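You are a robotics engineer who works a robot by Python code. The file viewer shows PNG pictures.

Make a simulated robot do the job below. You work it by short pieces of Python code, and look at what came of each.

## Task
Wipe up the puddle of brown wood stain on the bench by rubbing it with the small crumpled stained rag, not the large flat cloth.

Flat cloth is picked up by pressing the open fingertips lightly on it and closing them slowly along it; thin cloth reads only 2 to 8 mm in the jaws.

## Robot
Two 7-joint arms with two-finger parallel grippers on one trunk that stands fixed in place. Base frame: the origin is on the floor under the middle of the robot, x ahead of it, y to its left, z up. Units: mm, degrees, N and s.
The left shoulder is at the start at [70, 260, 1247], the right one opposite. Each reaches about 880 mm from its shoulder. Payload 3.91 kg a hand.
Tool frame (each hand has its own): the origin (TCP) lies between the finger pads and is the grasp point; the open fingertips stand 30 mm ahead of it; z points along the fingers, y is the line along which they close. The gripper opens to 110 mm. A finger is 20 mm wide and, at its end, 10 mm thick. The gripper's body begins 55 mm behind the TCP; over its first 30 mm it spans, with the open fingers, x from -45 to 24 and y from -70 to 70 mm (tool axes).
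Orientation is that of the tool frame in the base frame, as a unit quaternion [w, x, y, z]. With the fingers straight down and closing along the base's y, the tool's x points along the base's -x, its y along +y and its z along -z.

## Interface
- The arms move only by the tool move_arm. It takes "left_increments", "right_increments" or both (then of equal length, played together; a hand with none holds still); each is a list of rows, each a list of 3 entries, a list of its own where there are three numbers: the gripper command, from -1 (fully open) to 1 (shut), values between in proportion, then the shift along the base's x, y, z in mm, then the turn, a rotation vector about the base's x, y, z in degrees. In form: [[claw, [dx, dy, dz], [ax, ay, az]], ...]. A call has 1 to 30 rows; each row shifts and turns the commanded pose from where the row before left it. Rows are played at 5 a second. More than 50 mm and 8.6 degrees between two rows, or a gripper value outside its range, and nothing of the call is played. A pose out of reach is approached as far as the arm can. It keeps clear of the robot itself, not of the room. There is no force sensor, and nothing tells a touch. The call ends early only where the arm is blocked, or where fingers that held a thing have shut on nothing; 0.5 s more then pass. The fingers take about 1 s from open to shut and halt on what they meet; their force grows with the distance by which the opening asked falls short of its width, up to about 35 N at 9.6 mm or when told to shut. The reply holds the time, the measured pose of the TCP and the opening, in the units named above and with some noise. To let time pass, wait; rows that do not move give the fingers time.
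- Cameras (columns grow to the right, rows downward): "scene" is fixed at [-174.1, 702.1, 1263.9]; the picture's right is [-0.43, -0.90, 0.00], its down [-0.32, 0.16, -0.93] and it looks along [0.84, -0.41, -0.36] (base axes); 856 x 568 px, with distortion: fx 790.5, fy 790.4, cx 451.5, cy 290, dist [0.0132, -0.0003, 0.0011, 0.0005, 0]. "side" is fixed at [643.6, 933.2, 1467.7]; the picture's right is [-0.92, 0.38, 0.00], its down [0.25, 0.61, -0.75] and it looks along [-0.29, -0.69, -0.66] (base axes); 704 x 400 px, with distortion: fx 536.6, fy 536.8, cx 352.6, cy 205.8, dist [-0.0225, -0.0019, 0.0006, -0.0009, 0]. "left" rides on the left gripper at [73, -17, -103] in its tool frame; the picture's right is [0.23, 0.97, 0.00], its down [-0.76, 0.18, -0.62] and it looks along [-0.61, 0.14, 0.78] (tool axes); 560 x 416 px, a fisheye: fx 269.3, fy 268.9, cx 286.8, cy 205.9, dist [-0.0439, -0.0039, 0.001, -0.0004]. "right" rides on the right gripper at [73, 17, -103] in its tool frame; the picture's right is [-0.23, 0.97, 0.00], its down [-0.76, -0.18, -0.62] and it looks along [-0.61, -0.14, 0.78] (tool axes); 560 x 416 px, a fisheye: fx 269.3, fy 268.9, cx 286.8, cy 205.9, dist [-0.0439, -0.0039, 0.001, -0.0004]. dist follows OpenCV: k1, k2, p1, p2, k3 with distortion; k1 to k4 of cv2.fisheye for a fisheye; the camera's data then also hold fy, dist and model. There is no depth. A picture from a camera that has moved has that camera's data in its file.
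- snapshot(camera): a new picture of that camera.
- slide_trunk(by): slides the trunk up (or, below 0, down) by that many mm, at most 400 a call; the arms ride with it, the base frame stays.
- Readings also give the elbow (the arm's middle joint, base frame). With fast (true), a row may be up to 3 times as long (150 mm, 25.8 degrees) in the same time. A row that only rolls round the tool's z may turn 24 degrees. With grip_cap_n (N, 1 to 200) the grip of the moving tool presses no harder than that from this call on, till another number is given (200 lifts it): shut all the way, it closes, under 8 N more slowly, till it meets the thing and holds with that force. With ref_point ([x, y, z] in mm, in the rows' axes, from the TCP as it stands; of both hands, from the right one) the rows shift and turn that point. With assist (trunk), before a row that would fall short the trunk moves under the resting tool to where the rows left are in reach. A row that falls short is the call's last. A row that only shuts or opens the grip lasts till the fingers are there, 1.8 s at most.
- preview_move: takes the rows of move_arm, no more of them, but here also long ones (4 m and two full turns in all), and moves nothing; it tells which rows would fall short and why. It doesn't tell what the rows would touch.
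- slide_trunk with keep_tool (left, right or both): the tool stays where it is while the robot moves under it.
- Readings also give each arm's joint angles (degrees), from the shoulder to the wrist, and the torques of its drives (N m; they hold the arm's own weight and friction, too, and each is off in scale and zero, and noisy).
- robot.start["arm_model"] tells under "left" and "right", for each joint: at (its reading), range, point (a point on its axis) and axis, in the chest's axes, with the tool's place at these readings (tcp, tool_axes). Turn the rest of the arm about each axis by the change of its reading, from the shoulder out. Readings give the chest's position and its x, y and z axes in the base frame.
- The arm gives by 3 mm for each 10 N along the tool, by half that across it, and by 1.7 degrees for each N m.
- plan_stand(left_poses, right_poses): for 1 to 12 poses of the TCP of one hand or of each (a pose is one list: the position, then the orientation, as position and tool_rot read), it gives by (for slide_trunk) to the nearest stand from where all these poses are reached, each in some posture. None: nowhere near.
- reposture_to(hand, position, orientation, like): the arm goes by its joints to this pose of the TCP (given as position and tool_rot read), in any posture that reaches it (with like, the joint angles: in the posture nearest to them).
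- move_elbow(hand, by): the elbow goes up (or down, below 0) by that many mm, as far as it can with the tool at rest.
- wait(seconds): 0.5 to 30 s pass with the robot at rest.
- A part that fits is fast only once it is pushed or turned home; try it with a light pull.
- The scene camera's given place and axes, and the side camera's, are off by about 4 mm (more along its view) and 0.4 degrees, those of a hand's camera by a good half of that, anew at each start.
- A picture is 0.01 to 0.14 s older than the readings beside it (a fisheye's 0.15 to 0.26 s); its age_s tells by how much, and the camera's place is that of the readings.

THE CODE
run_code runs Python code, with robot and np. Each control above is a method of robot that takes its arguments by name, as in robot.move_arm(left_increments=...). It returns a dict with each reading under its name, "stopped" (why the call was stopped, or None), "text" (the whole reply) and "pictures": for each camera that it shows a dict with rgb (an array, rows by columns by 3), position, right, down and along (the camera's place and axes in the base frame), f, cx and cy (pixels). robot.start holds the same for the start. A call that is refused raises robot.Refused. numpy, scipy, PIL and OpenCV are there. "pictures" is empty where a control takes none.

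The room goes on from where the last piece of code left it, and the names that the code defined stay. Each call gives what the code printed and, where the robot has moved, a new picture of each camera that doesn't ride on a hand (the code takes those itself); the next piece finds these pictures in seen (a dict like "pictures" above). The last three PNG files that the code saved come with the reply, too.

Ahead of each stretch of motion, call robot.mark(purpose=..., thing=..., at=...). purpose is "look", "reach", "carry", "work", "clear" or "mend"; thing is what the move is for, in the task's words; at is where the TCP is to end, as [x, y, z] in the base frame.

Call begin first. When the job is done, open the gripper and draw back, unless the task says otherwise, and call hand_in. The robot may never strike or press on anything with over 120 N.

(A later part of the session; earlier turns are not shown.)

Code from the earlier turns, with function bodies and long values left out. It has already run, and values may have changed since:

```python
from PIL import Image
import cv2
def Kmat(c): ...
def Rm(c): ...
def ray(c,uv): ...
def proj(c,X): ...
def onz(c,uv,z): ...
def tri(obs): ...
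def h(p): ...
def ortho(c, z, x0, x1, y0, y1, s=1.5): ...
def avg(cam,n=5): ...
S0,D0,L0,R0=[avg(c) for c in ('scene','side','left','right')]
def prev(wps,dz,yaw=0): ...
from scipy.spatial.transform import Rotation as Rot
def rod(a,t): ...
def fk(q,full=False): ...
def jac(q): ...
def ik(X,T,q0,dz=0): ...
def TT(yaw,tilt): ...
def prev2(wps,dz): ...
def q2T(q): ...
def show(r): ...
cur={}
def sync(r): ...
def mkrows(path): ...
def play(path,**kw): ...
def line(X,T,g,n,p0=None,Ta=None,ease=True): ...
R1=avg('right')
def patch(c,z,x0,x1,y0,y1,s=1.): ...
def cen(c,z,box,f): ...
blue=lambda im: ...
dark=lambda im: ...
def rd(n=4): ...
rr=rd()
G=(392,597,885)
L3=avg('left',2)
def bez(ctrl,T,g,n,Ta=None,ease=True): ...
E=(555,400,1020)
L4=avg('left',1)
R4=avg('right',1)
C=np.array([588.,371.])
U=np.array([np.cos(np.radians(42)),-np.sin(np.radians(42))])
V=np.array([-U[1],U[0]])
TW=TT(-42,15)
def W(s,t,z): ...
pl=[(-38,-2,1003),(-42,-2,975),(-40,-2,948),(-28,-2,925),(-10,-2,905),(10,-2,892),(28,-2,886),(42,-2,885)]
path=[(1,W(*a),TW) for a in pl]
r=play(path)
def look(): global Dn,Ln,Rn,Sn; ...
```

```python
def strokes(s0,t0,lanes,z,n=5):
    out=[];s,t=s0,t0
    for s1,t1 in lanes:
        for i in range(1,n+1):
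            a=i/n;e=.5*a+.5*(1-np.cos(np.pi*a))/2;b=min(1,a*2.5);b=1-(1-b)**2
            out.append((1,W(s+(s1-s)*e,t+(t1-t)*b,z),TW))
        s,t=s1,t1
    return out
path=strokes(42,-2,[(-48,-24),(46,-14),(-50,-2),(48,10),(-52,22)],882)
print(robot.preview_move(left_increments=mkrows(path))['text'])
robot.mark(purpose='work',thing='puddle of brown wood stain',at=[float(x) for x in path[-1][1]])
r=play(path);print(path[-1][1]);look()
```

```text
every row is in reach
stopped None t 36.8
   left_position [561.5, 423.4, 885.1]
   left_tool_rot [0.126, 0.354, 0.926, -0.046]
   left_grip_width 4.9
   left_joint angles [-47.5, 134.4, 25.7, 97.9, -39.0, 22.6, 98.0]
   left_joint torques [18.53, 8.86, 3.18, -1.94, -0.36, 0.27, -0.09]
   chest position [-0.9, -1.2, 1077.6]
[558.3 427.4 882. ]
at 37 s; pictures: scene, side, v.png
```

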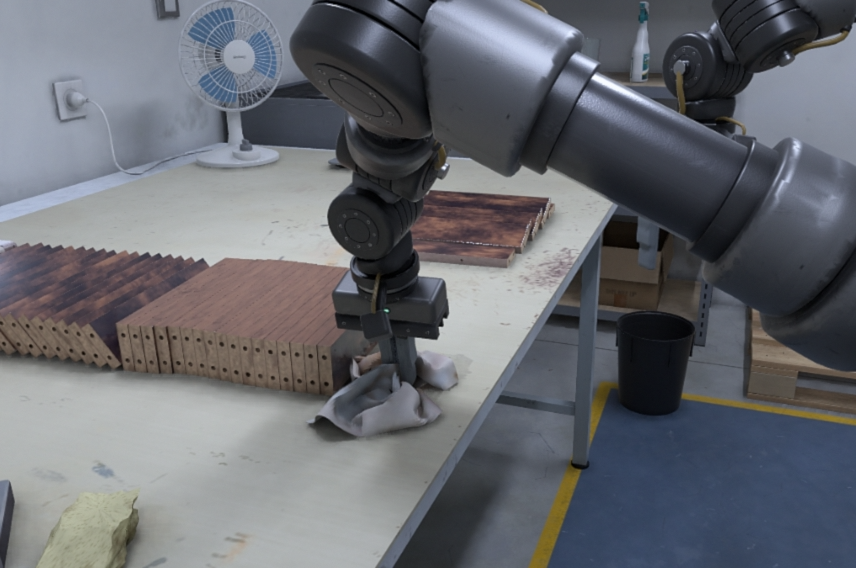

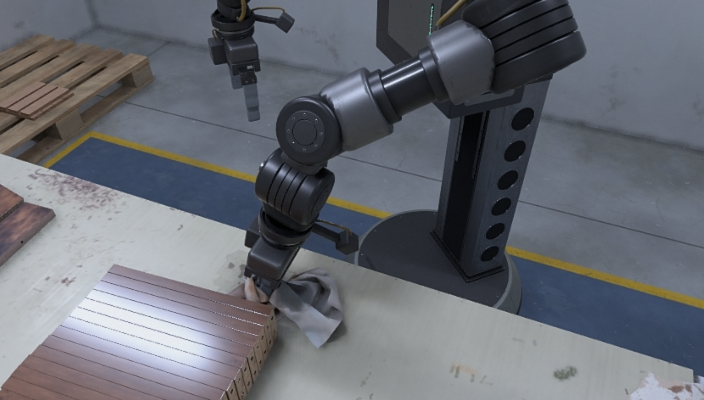

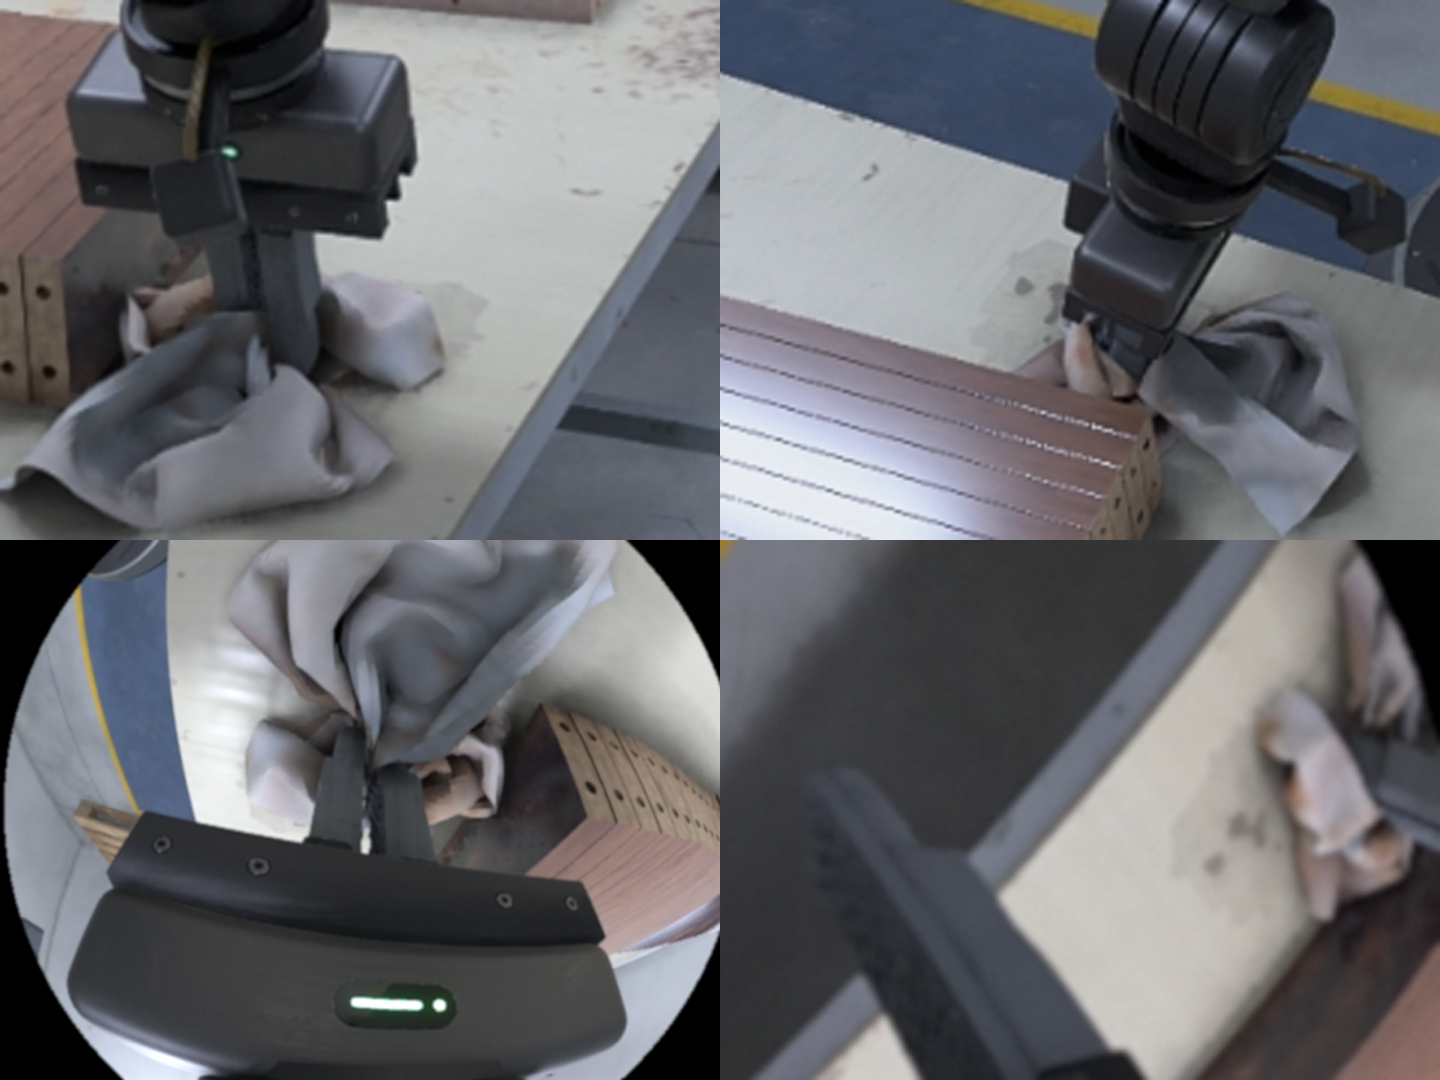

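```python
def st(c,off=(0,0),sc=2.5):
    ss=np.arange(150,-150,-1/sc);ts=np.arange(100,-100,-1/sc);Tt_,Ss=np.meshgrid(ts,ss)
    XY=C+np.array(off)+Ss[...,None]*U+Tt_[...,None]*V
    uv=proj(c,np.c_[XY.reshape(-1,2),np.full(Ss.size,850)]).reshape(*Ss.shape,2).astype(np.float32)
    return cv2.remap(c['rgb'],uv[...,0],uv[...,1],cv2.INTER_CUBIC)
def grid(im,sc=2.5):
    im=np.ascontiguousarray(im)
    for s in range(-125,150,25):
        cv2.putText(im,str(s),(0,int((150-s)*sc)),0,.4,(255,0,0),1)
        for t in range(-75,100,25): cv2.circle(im,(int((100-t)*sc),int((150-s)*sc)),1,(255,0,0),-1)
    for t in range(-75,100,25): cv2.putText(im,str(t),(int((100-t)*sc)-10,12),0,.4,(255,0,0),1)
    return im
def stmap():
    a=[];b=[]
    for c,c0,off in ((Rn,R1,(0,0)),(Dn,D0,(-5,0)),(Sn,S0,(-15,-3))):
        a.append(grid(np.clip((st(c,off).astype(float)-110)*2.2,0,255).astype(np.uint8)));b.append(grid(np.clip((st(c0,off).astype(float)-110)*2.2,0,255).astype(np.uint8)))
    Image.fromarray(np.vstack([np.hstack(a),np.hstack(b)])).save('m.png')
stmap()
```

```text
at 37 s; pictures: m.png
```

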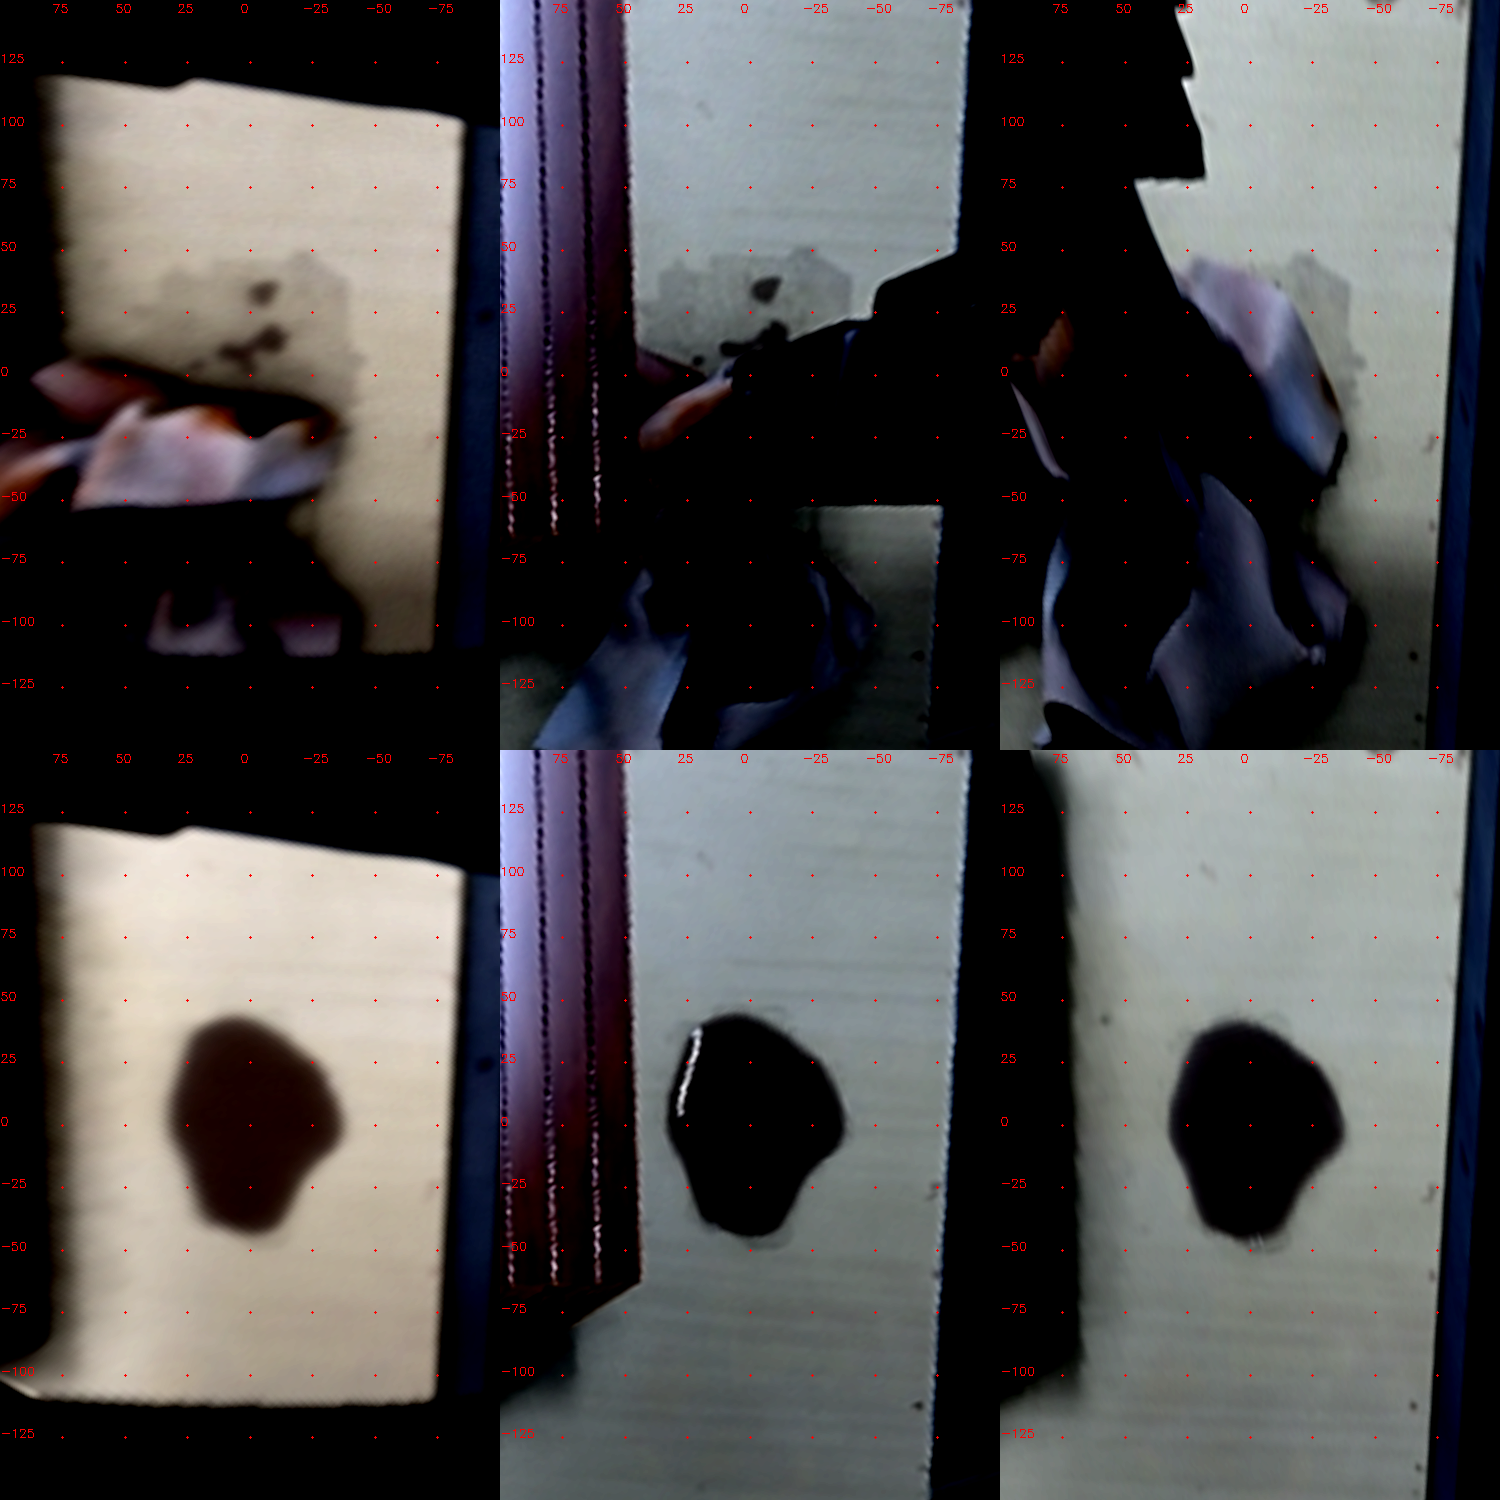

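```python
path=strokes(-52,22,[(68,26),(-58,14),(68,3),(-58,-8),(66,-20),(-62,-32)],881.5)
tx=robot.preview_move(left_increments=mkrows(path))['text'];print(tx)
if tx.startswith('every'):
    robot.mark(purpose='work',thing='puddle of brown wood stain',at=[float(x) for x in path[-1][1]])
    r=play(path);print(path[-1][1]);look();stmap()
```

```text
every row is in reach
stopped None t 43.4
   left_position [518.3, 392.4, 883.3]
   left_tool_rot [0.126, 0.354, 0.926, -0.046]
   left_grip_width 4.9
   left_joint angles [-47.4, 128.0, 35.6, 109.8, -48.8, 14.3, 101.9]
   left_joint torques [16.59, 8.84, 3.77, -0.9, -0.5, 0.3, -0.01]
   chest position [0.5, 0.8, 1076.3]
[514.7 393.9 881.5]
at 44 s; pictures: scene, side, v.png, m.png
```

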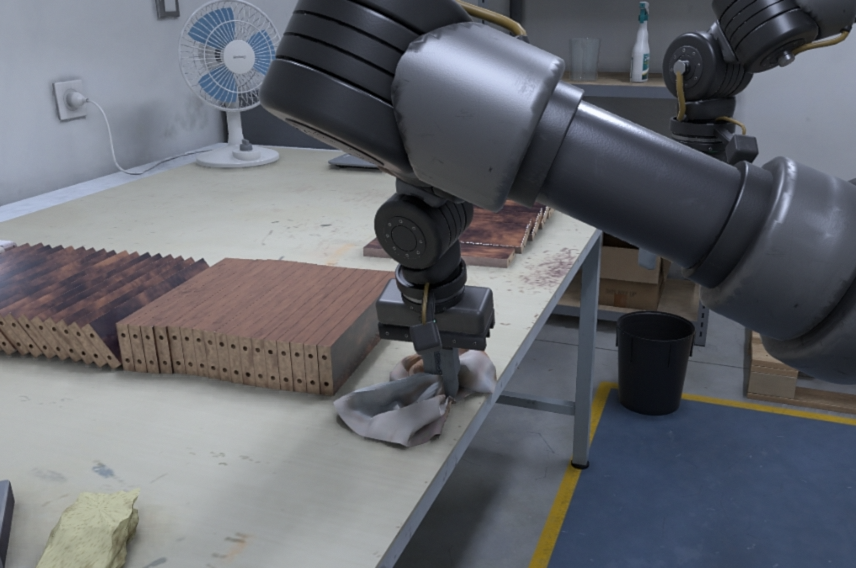

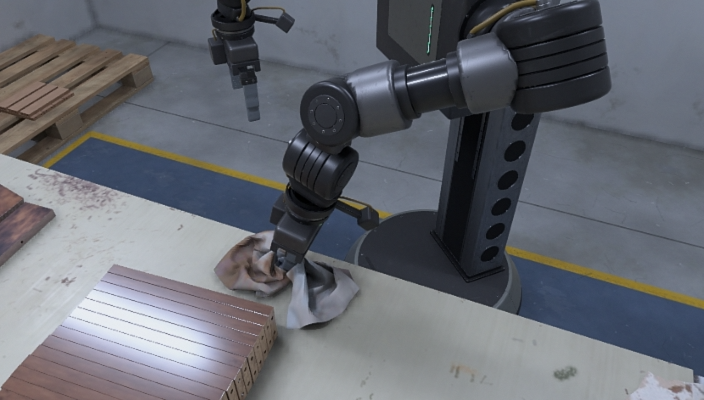

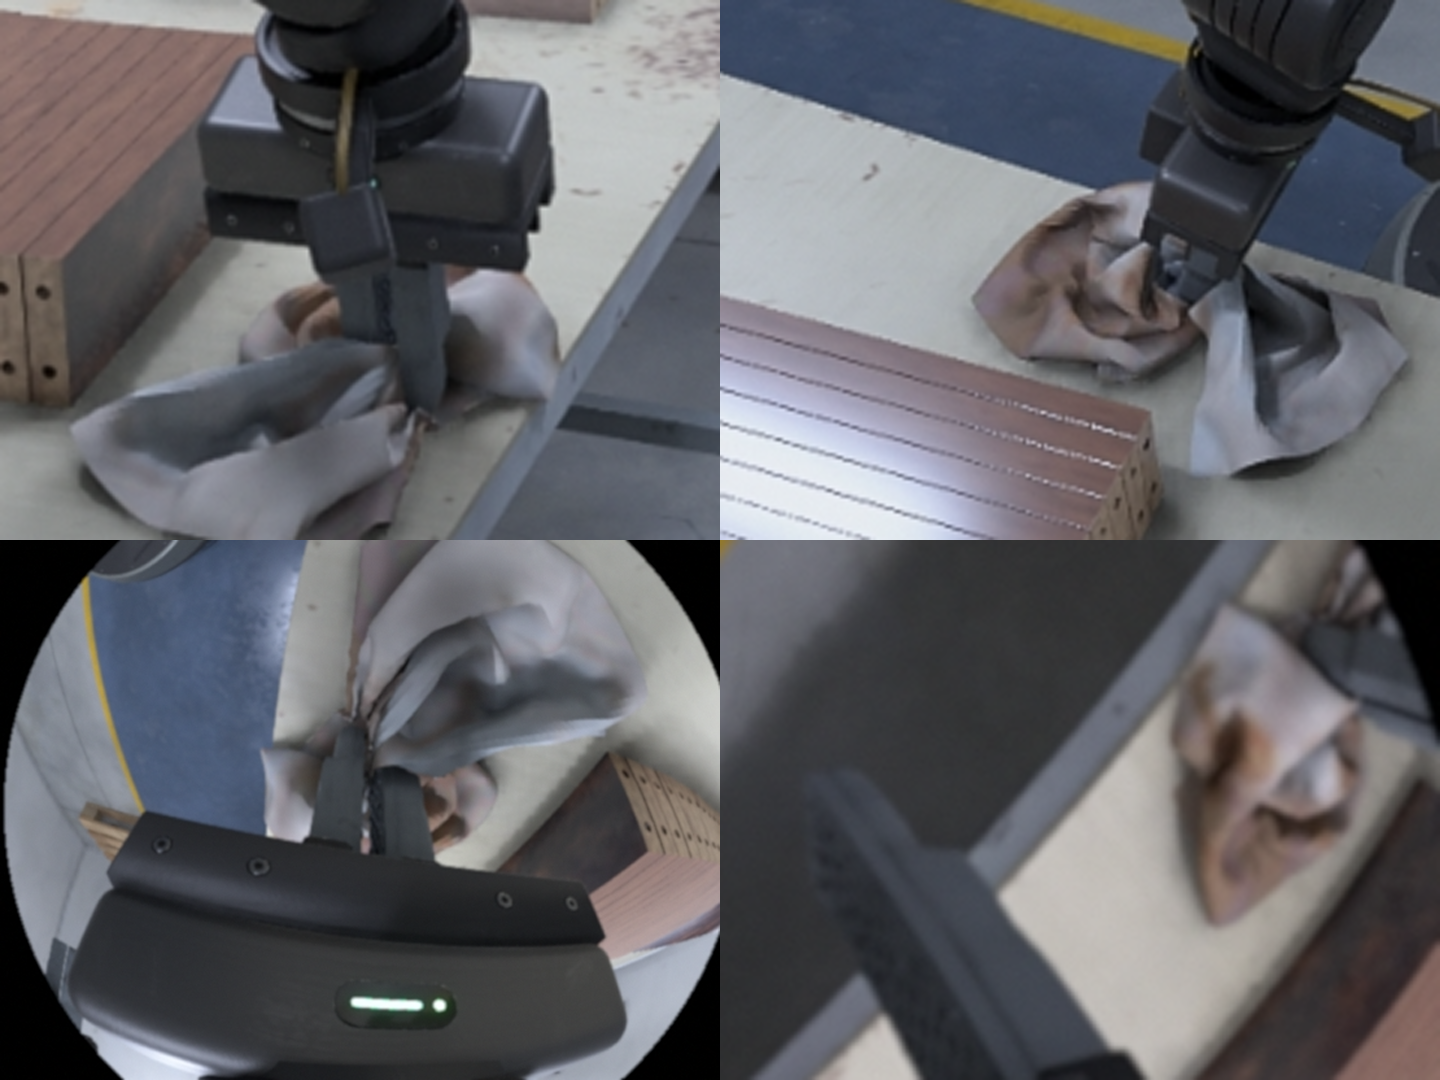

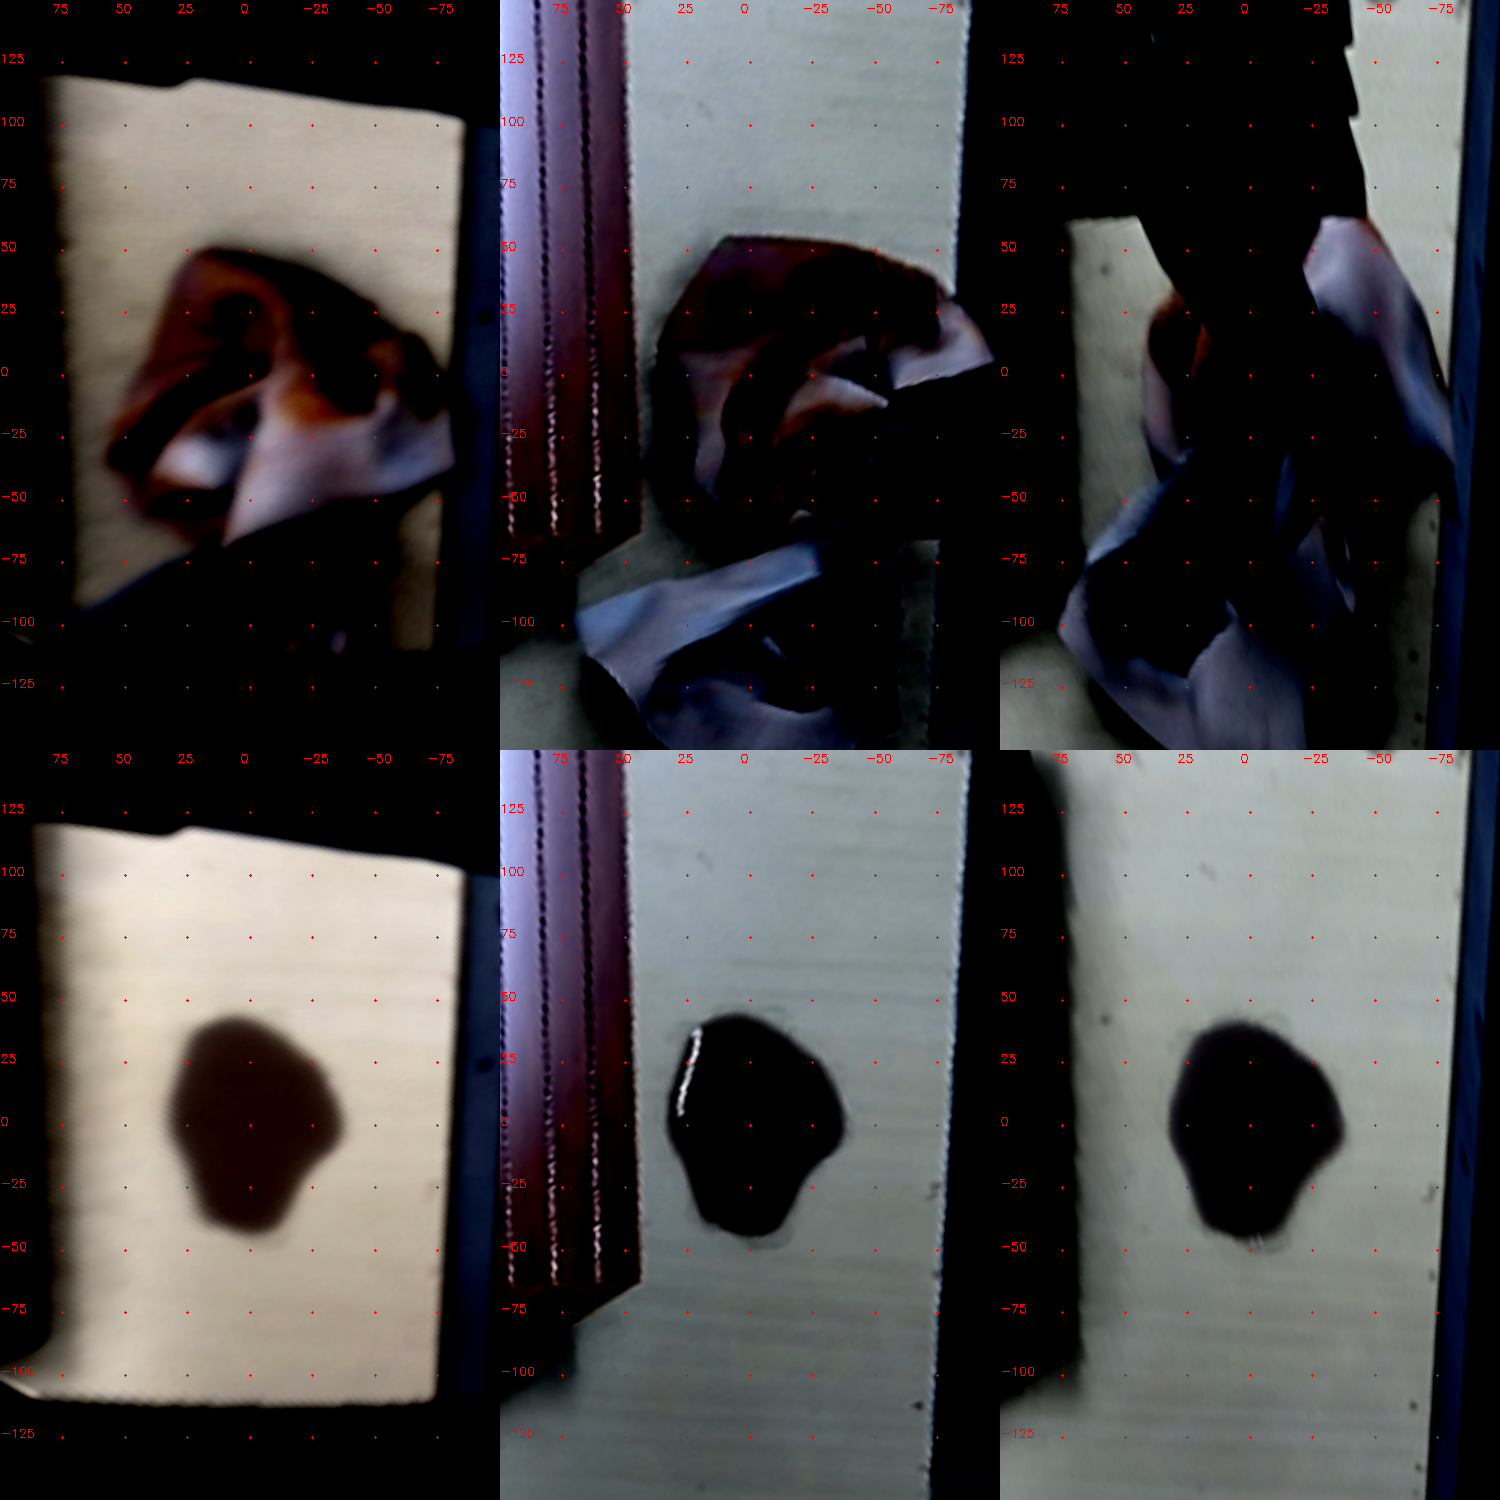

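```python
E=(455,515,1005)
path=bez([cur['p'],cur['p']+[0,3,85],(495,445,1010),E],TT(-22,15),1,8)
print(robot.preview_move(left_increments=mkrows(path))['text'])
robot.mark(purpose='carry',thing='small crumpled stained rag',at=[405,590,895])
r=play(path);look();stmap()
```

```text
every row is in reach
stopped None t 45.6
   left_position [457.5, 512.0, 1003.4]
   left_tool_rot [0.129, 0.189, 0.973, -0.024]
   left_grip_width 4.9
   left_joint angles [-18.2, 117.9, 25.9, 105.9, -71.0, 24.4, 102.4]
   left_joint torques [11.72, 17.12, 6.22, -2.77, 0.72, 0.05, 0.11]
   chest position [-1.4, 0.3, 1076.4]
at 46 s; pictures: scene, side, v.png, m.png
```

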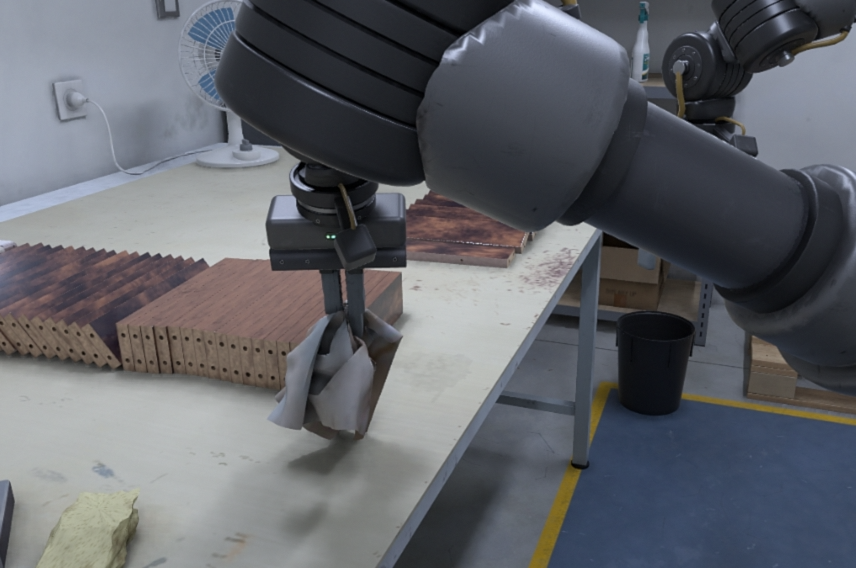

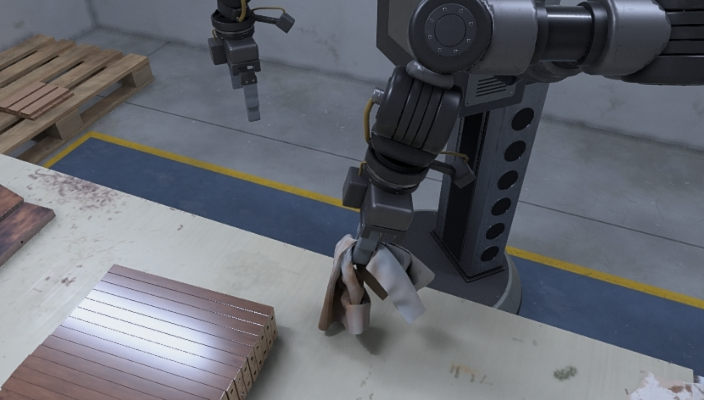

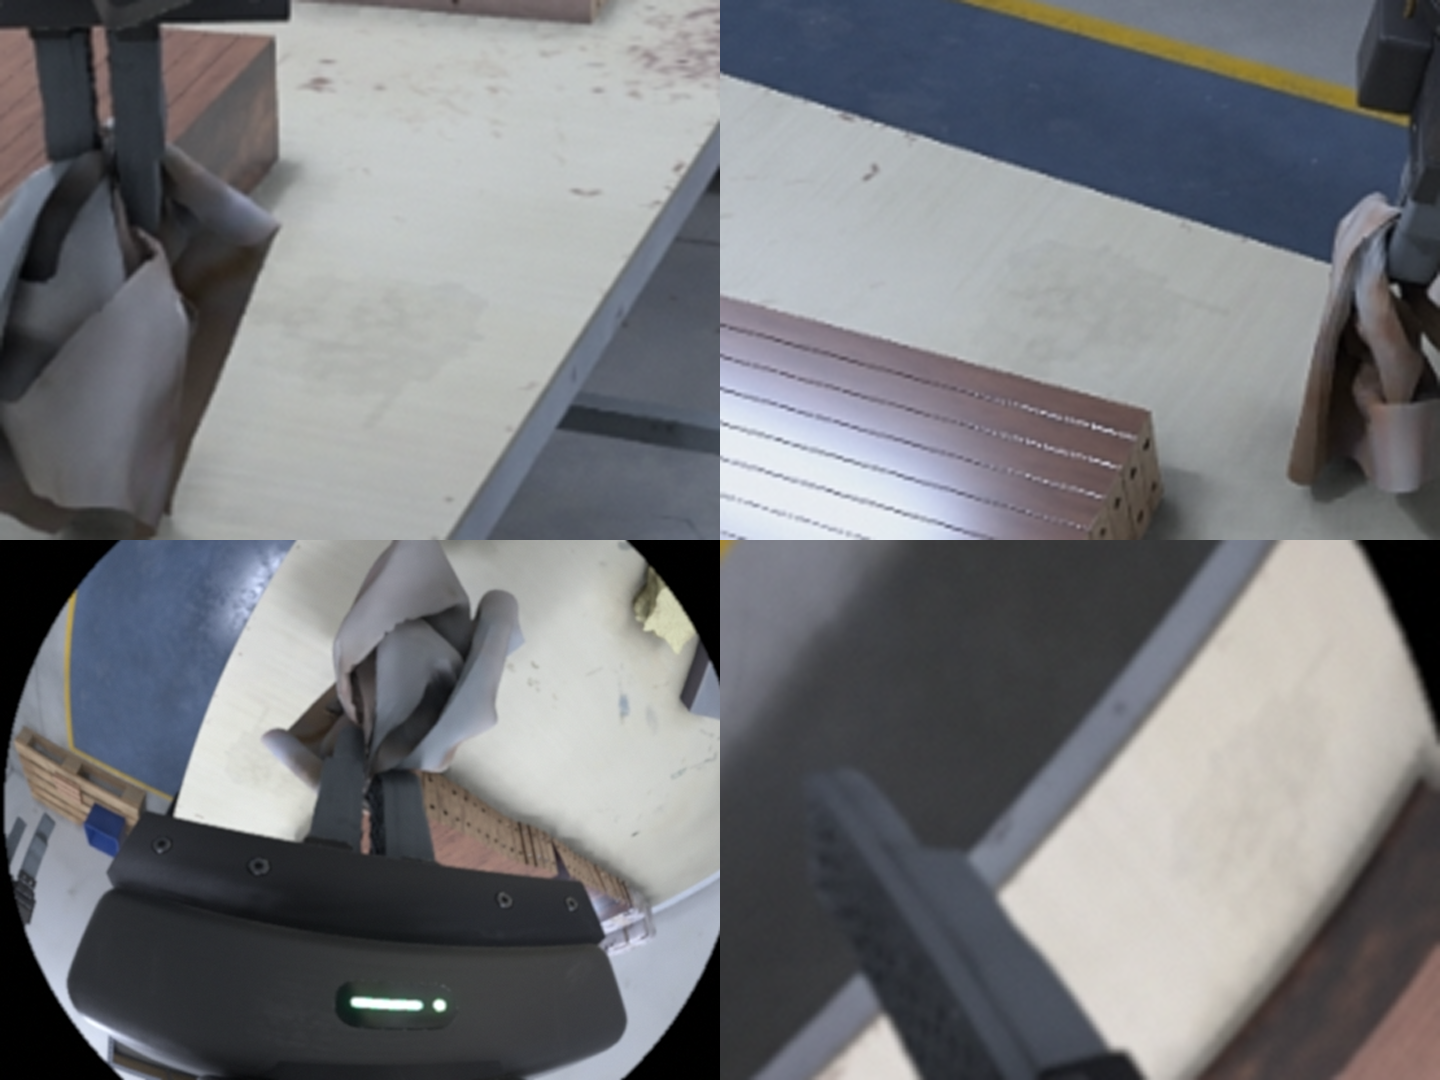

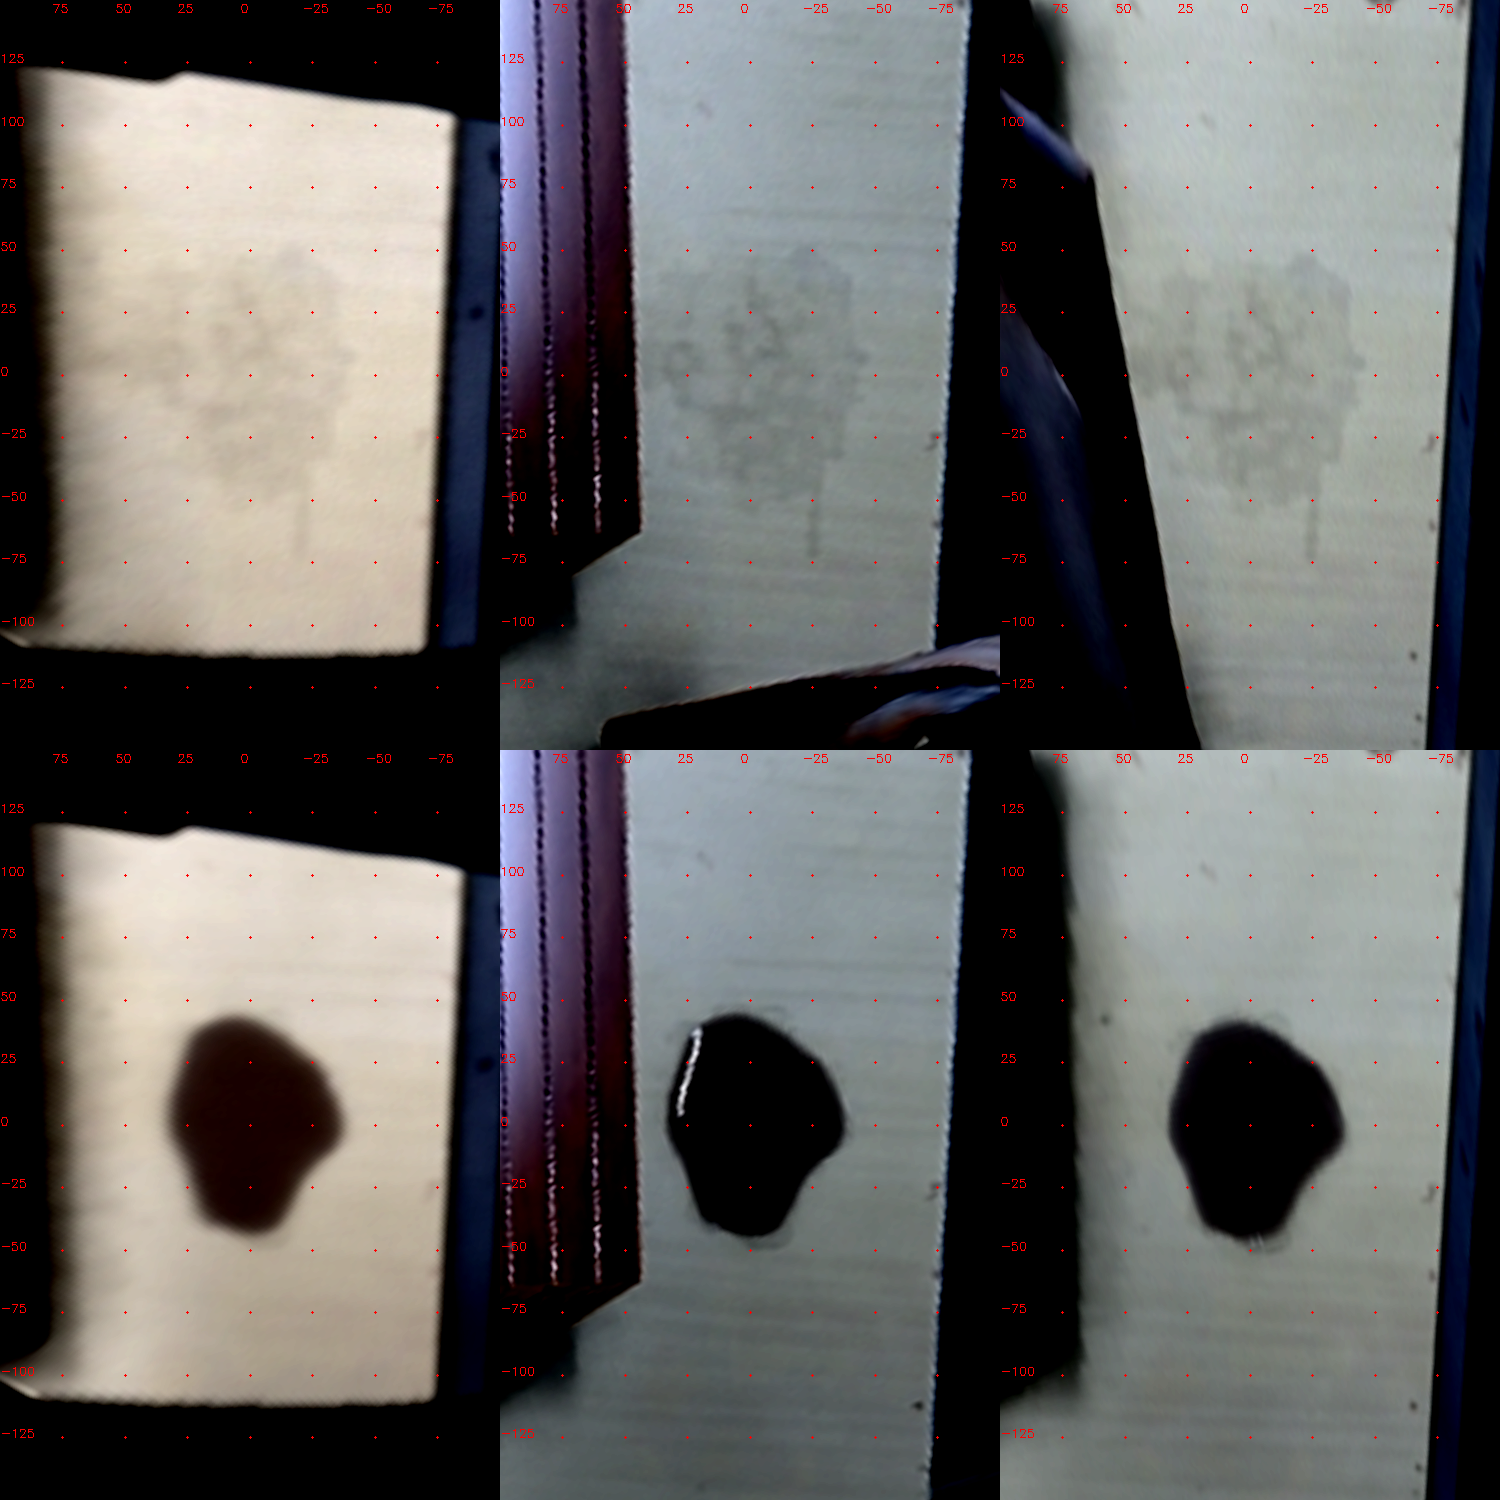

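```python
def film(c,off,c0):
    a=st(c,off,1).astype(float);b=st(c0,off,1).astype(float)
    ss=np.arange(150,-150,-1.);ts=np.arange(100,-100,-1.);T_,S_=np.meshgrid(ts,ss)
    ring=(((S_>55)&(S_<80))|((S_<-58)&(S_>-85))|((T_<-50)&(S_<80)&(S_>-85)))&(T_<25)&(T_>-65)
    A=np.stack([np.ones_like(S_),S_,T_],-1);core=(abs(S_)<30)&(abs(T_+2)<18)
    o=[]
    for im in (a,b):
        co=np.linalg.lstsq(A[ring],im[ring],rcond=None)[0];o.append(100*(1-(im/(A@co))[core].mean(0)))
    return o
print(film(Dn,(-5,0),D0),film(Sn,(-15,-3),S0))
Dp,Sp=Dn,Sn
Dq,Sq=avg('side',3),avg('scene',3)
print(film(Dq,(-5,0),D0),film(Sq,(-15,-3),S0))
Image.fromarray(np.hstack([grid(np.clip((st(Dq,(-5,0)).astype(float)-145)*5,0,255).astype(np.uint8)),grid(np.clip((st(Sq,(-15,-3)).astype(float)-155)*5,0,255).astype(np.uint8))])).save('m.png')
```

```text
[array([3.6, 4. , 4.9]), array([41.3, 45.2, 44.9])] [array([3.9, 4.2, 5. ]), array([39.1, 42.5, 40.7])]
[array([2.6, 2.9, 3.8]), array([41.3, 45.2, 44.9])] [array([2.6, 2.8, 3.6]), array([39.1, 42.5, 40.7])]
at 49 s; pictures: m.png
```

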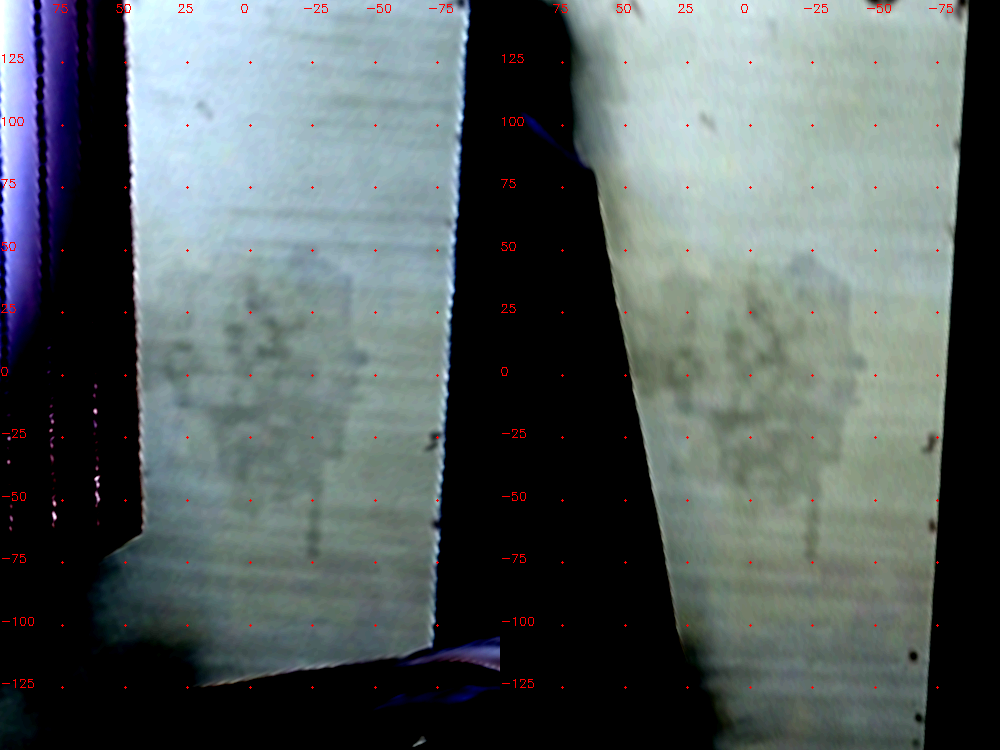

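```python
import time
for i in range(4):
    time.sleep(2)
    Dq,Sq=avg('side',1),avg('scene',1)
    print(film(Dq,(-5,0),D0)[0],film(Sq,(-15,-3),S0)[0])
look();stmap()
```

```text
[2.4 2.6 3.5] [2.3 2.6 3.5]
[2.4 2.6 3.5] [2.3 2.6 3.4]
[2.3 2.6 3.5] [2.3 2.6 3.4]
[2.3 2.6 3.5] [2.4 2.6 3.5]
at 50 s; pictures: v.png, m.png
```

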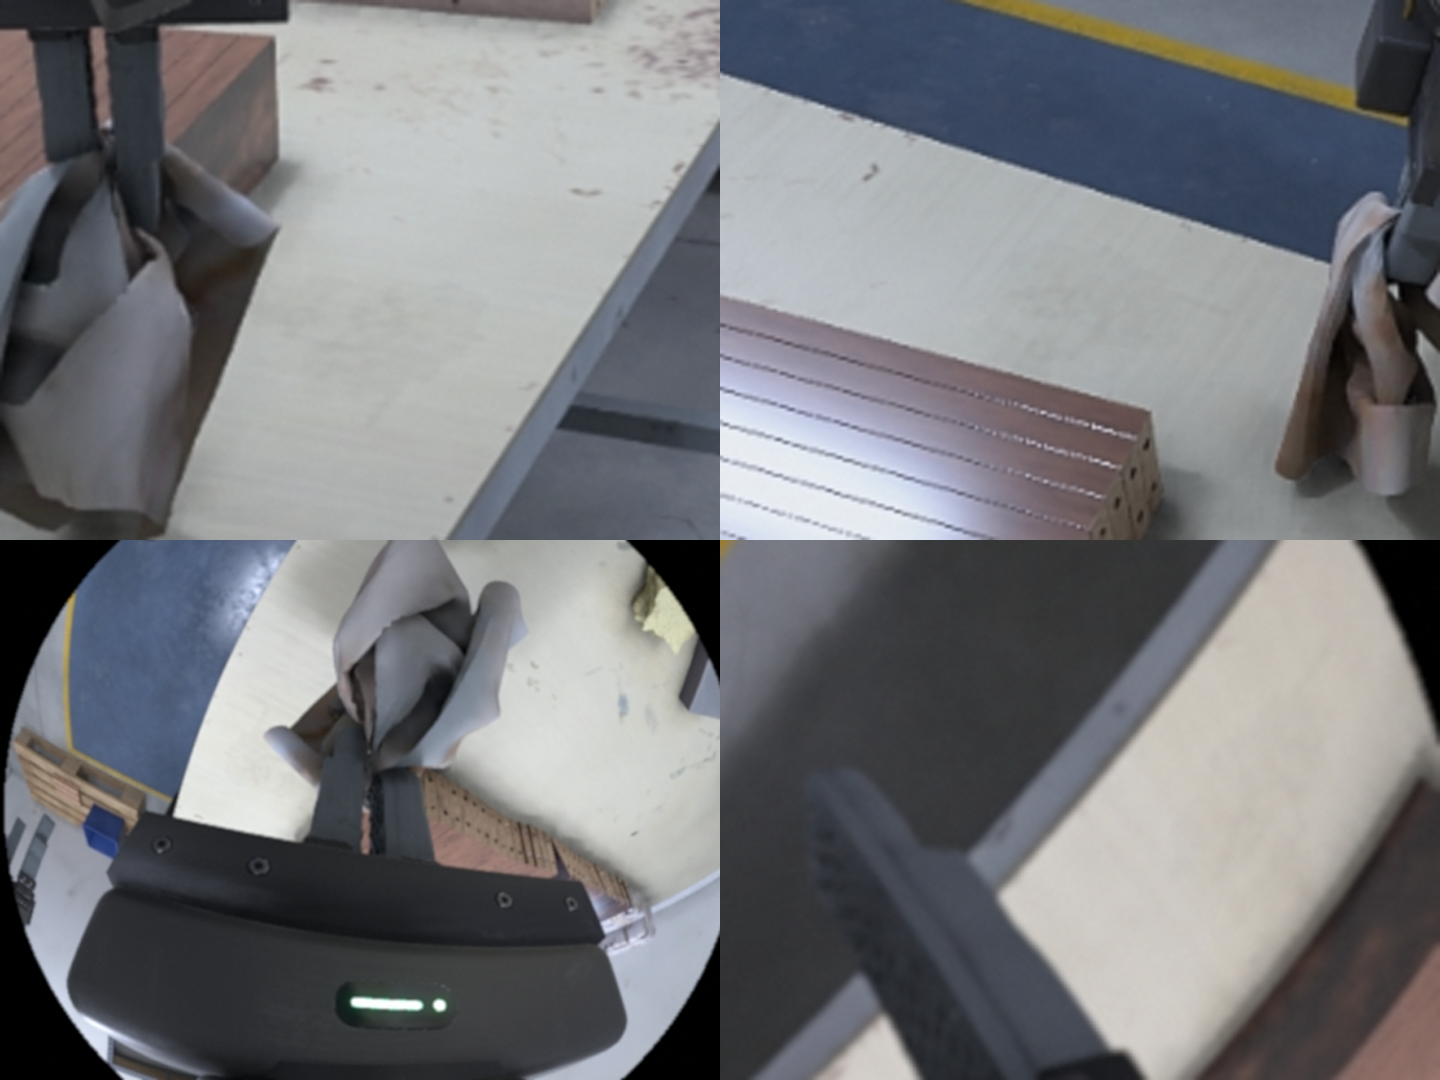

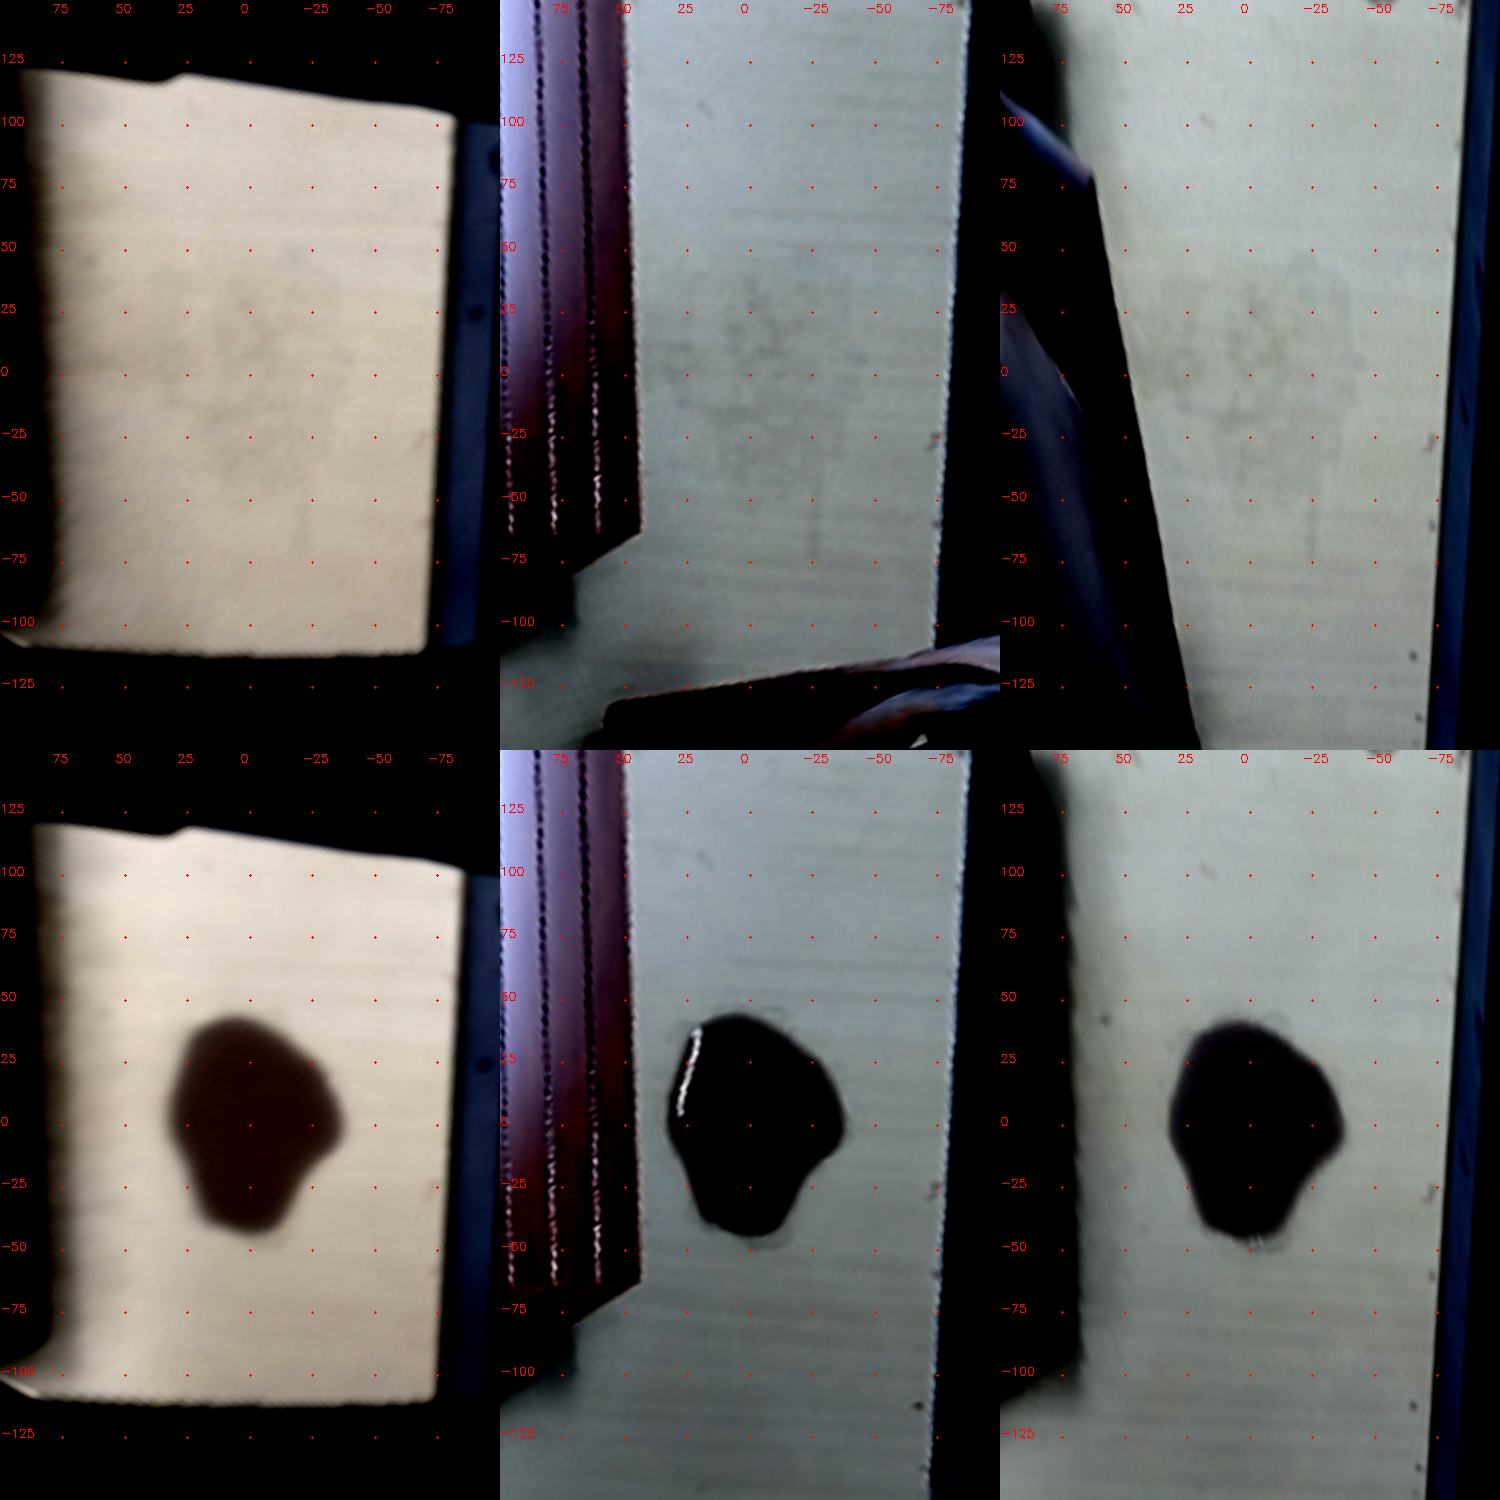

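```python
E=(394,596,897)
path=bez([cur['p'],(408,578,1020),(392,598,1000),E],TT(0,15),1,9)
print(robot.preview_move(left_increments=mkrows(path))['text'])
robot.mark(purpose='carry',thing='small crumpled stained rag',at=list(E))
r=play(path)
Dq=r['pictures'].get('side') or avg('side',1)
print(film(Dq,(-5,0),D0)[0])
Image.fromarray(avg('left',1)['rgb']).resize((1120,832),Image.BICUBIC).save('l.png')
Image.fromarray(grid(np.clip((st(Dq,(-5,0)).astype(float)-145)*5,0,255).astype(np.uint8))).save('m.png')
```

```text
every row is in reach
stopped None t 51.9
   left_position [394.1, 592.7, 897.3]
   left_tool_rot [0.129, -0.001, 0.992, -0.001]
   left_grip_width 4.9
   left_joint angles [4.3, 106.6, -8.3, 110.9, -66.1, 8.6, 113.1]
   left_joint torques [8.43, 19.33, 5.74, -1.18, 0.57, 0.19, -0.1]
   chest position [0.6, 0.4, 1078.0]
[1.9 2.2 3.1]
at 52 s; pictures: scene, side, l.png, m.png
```

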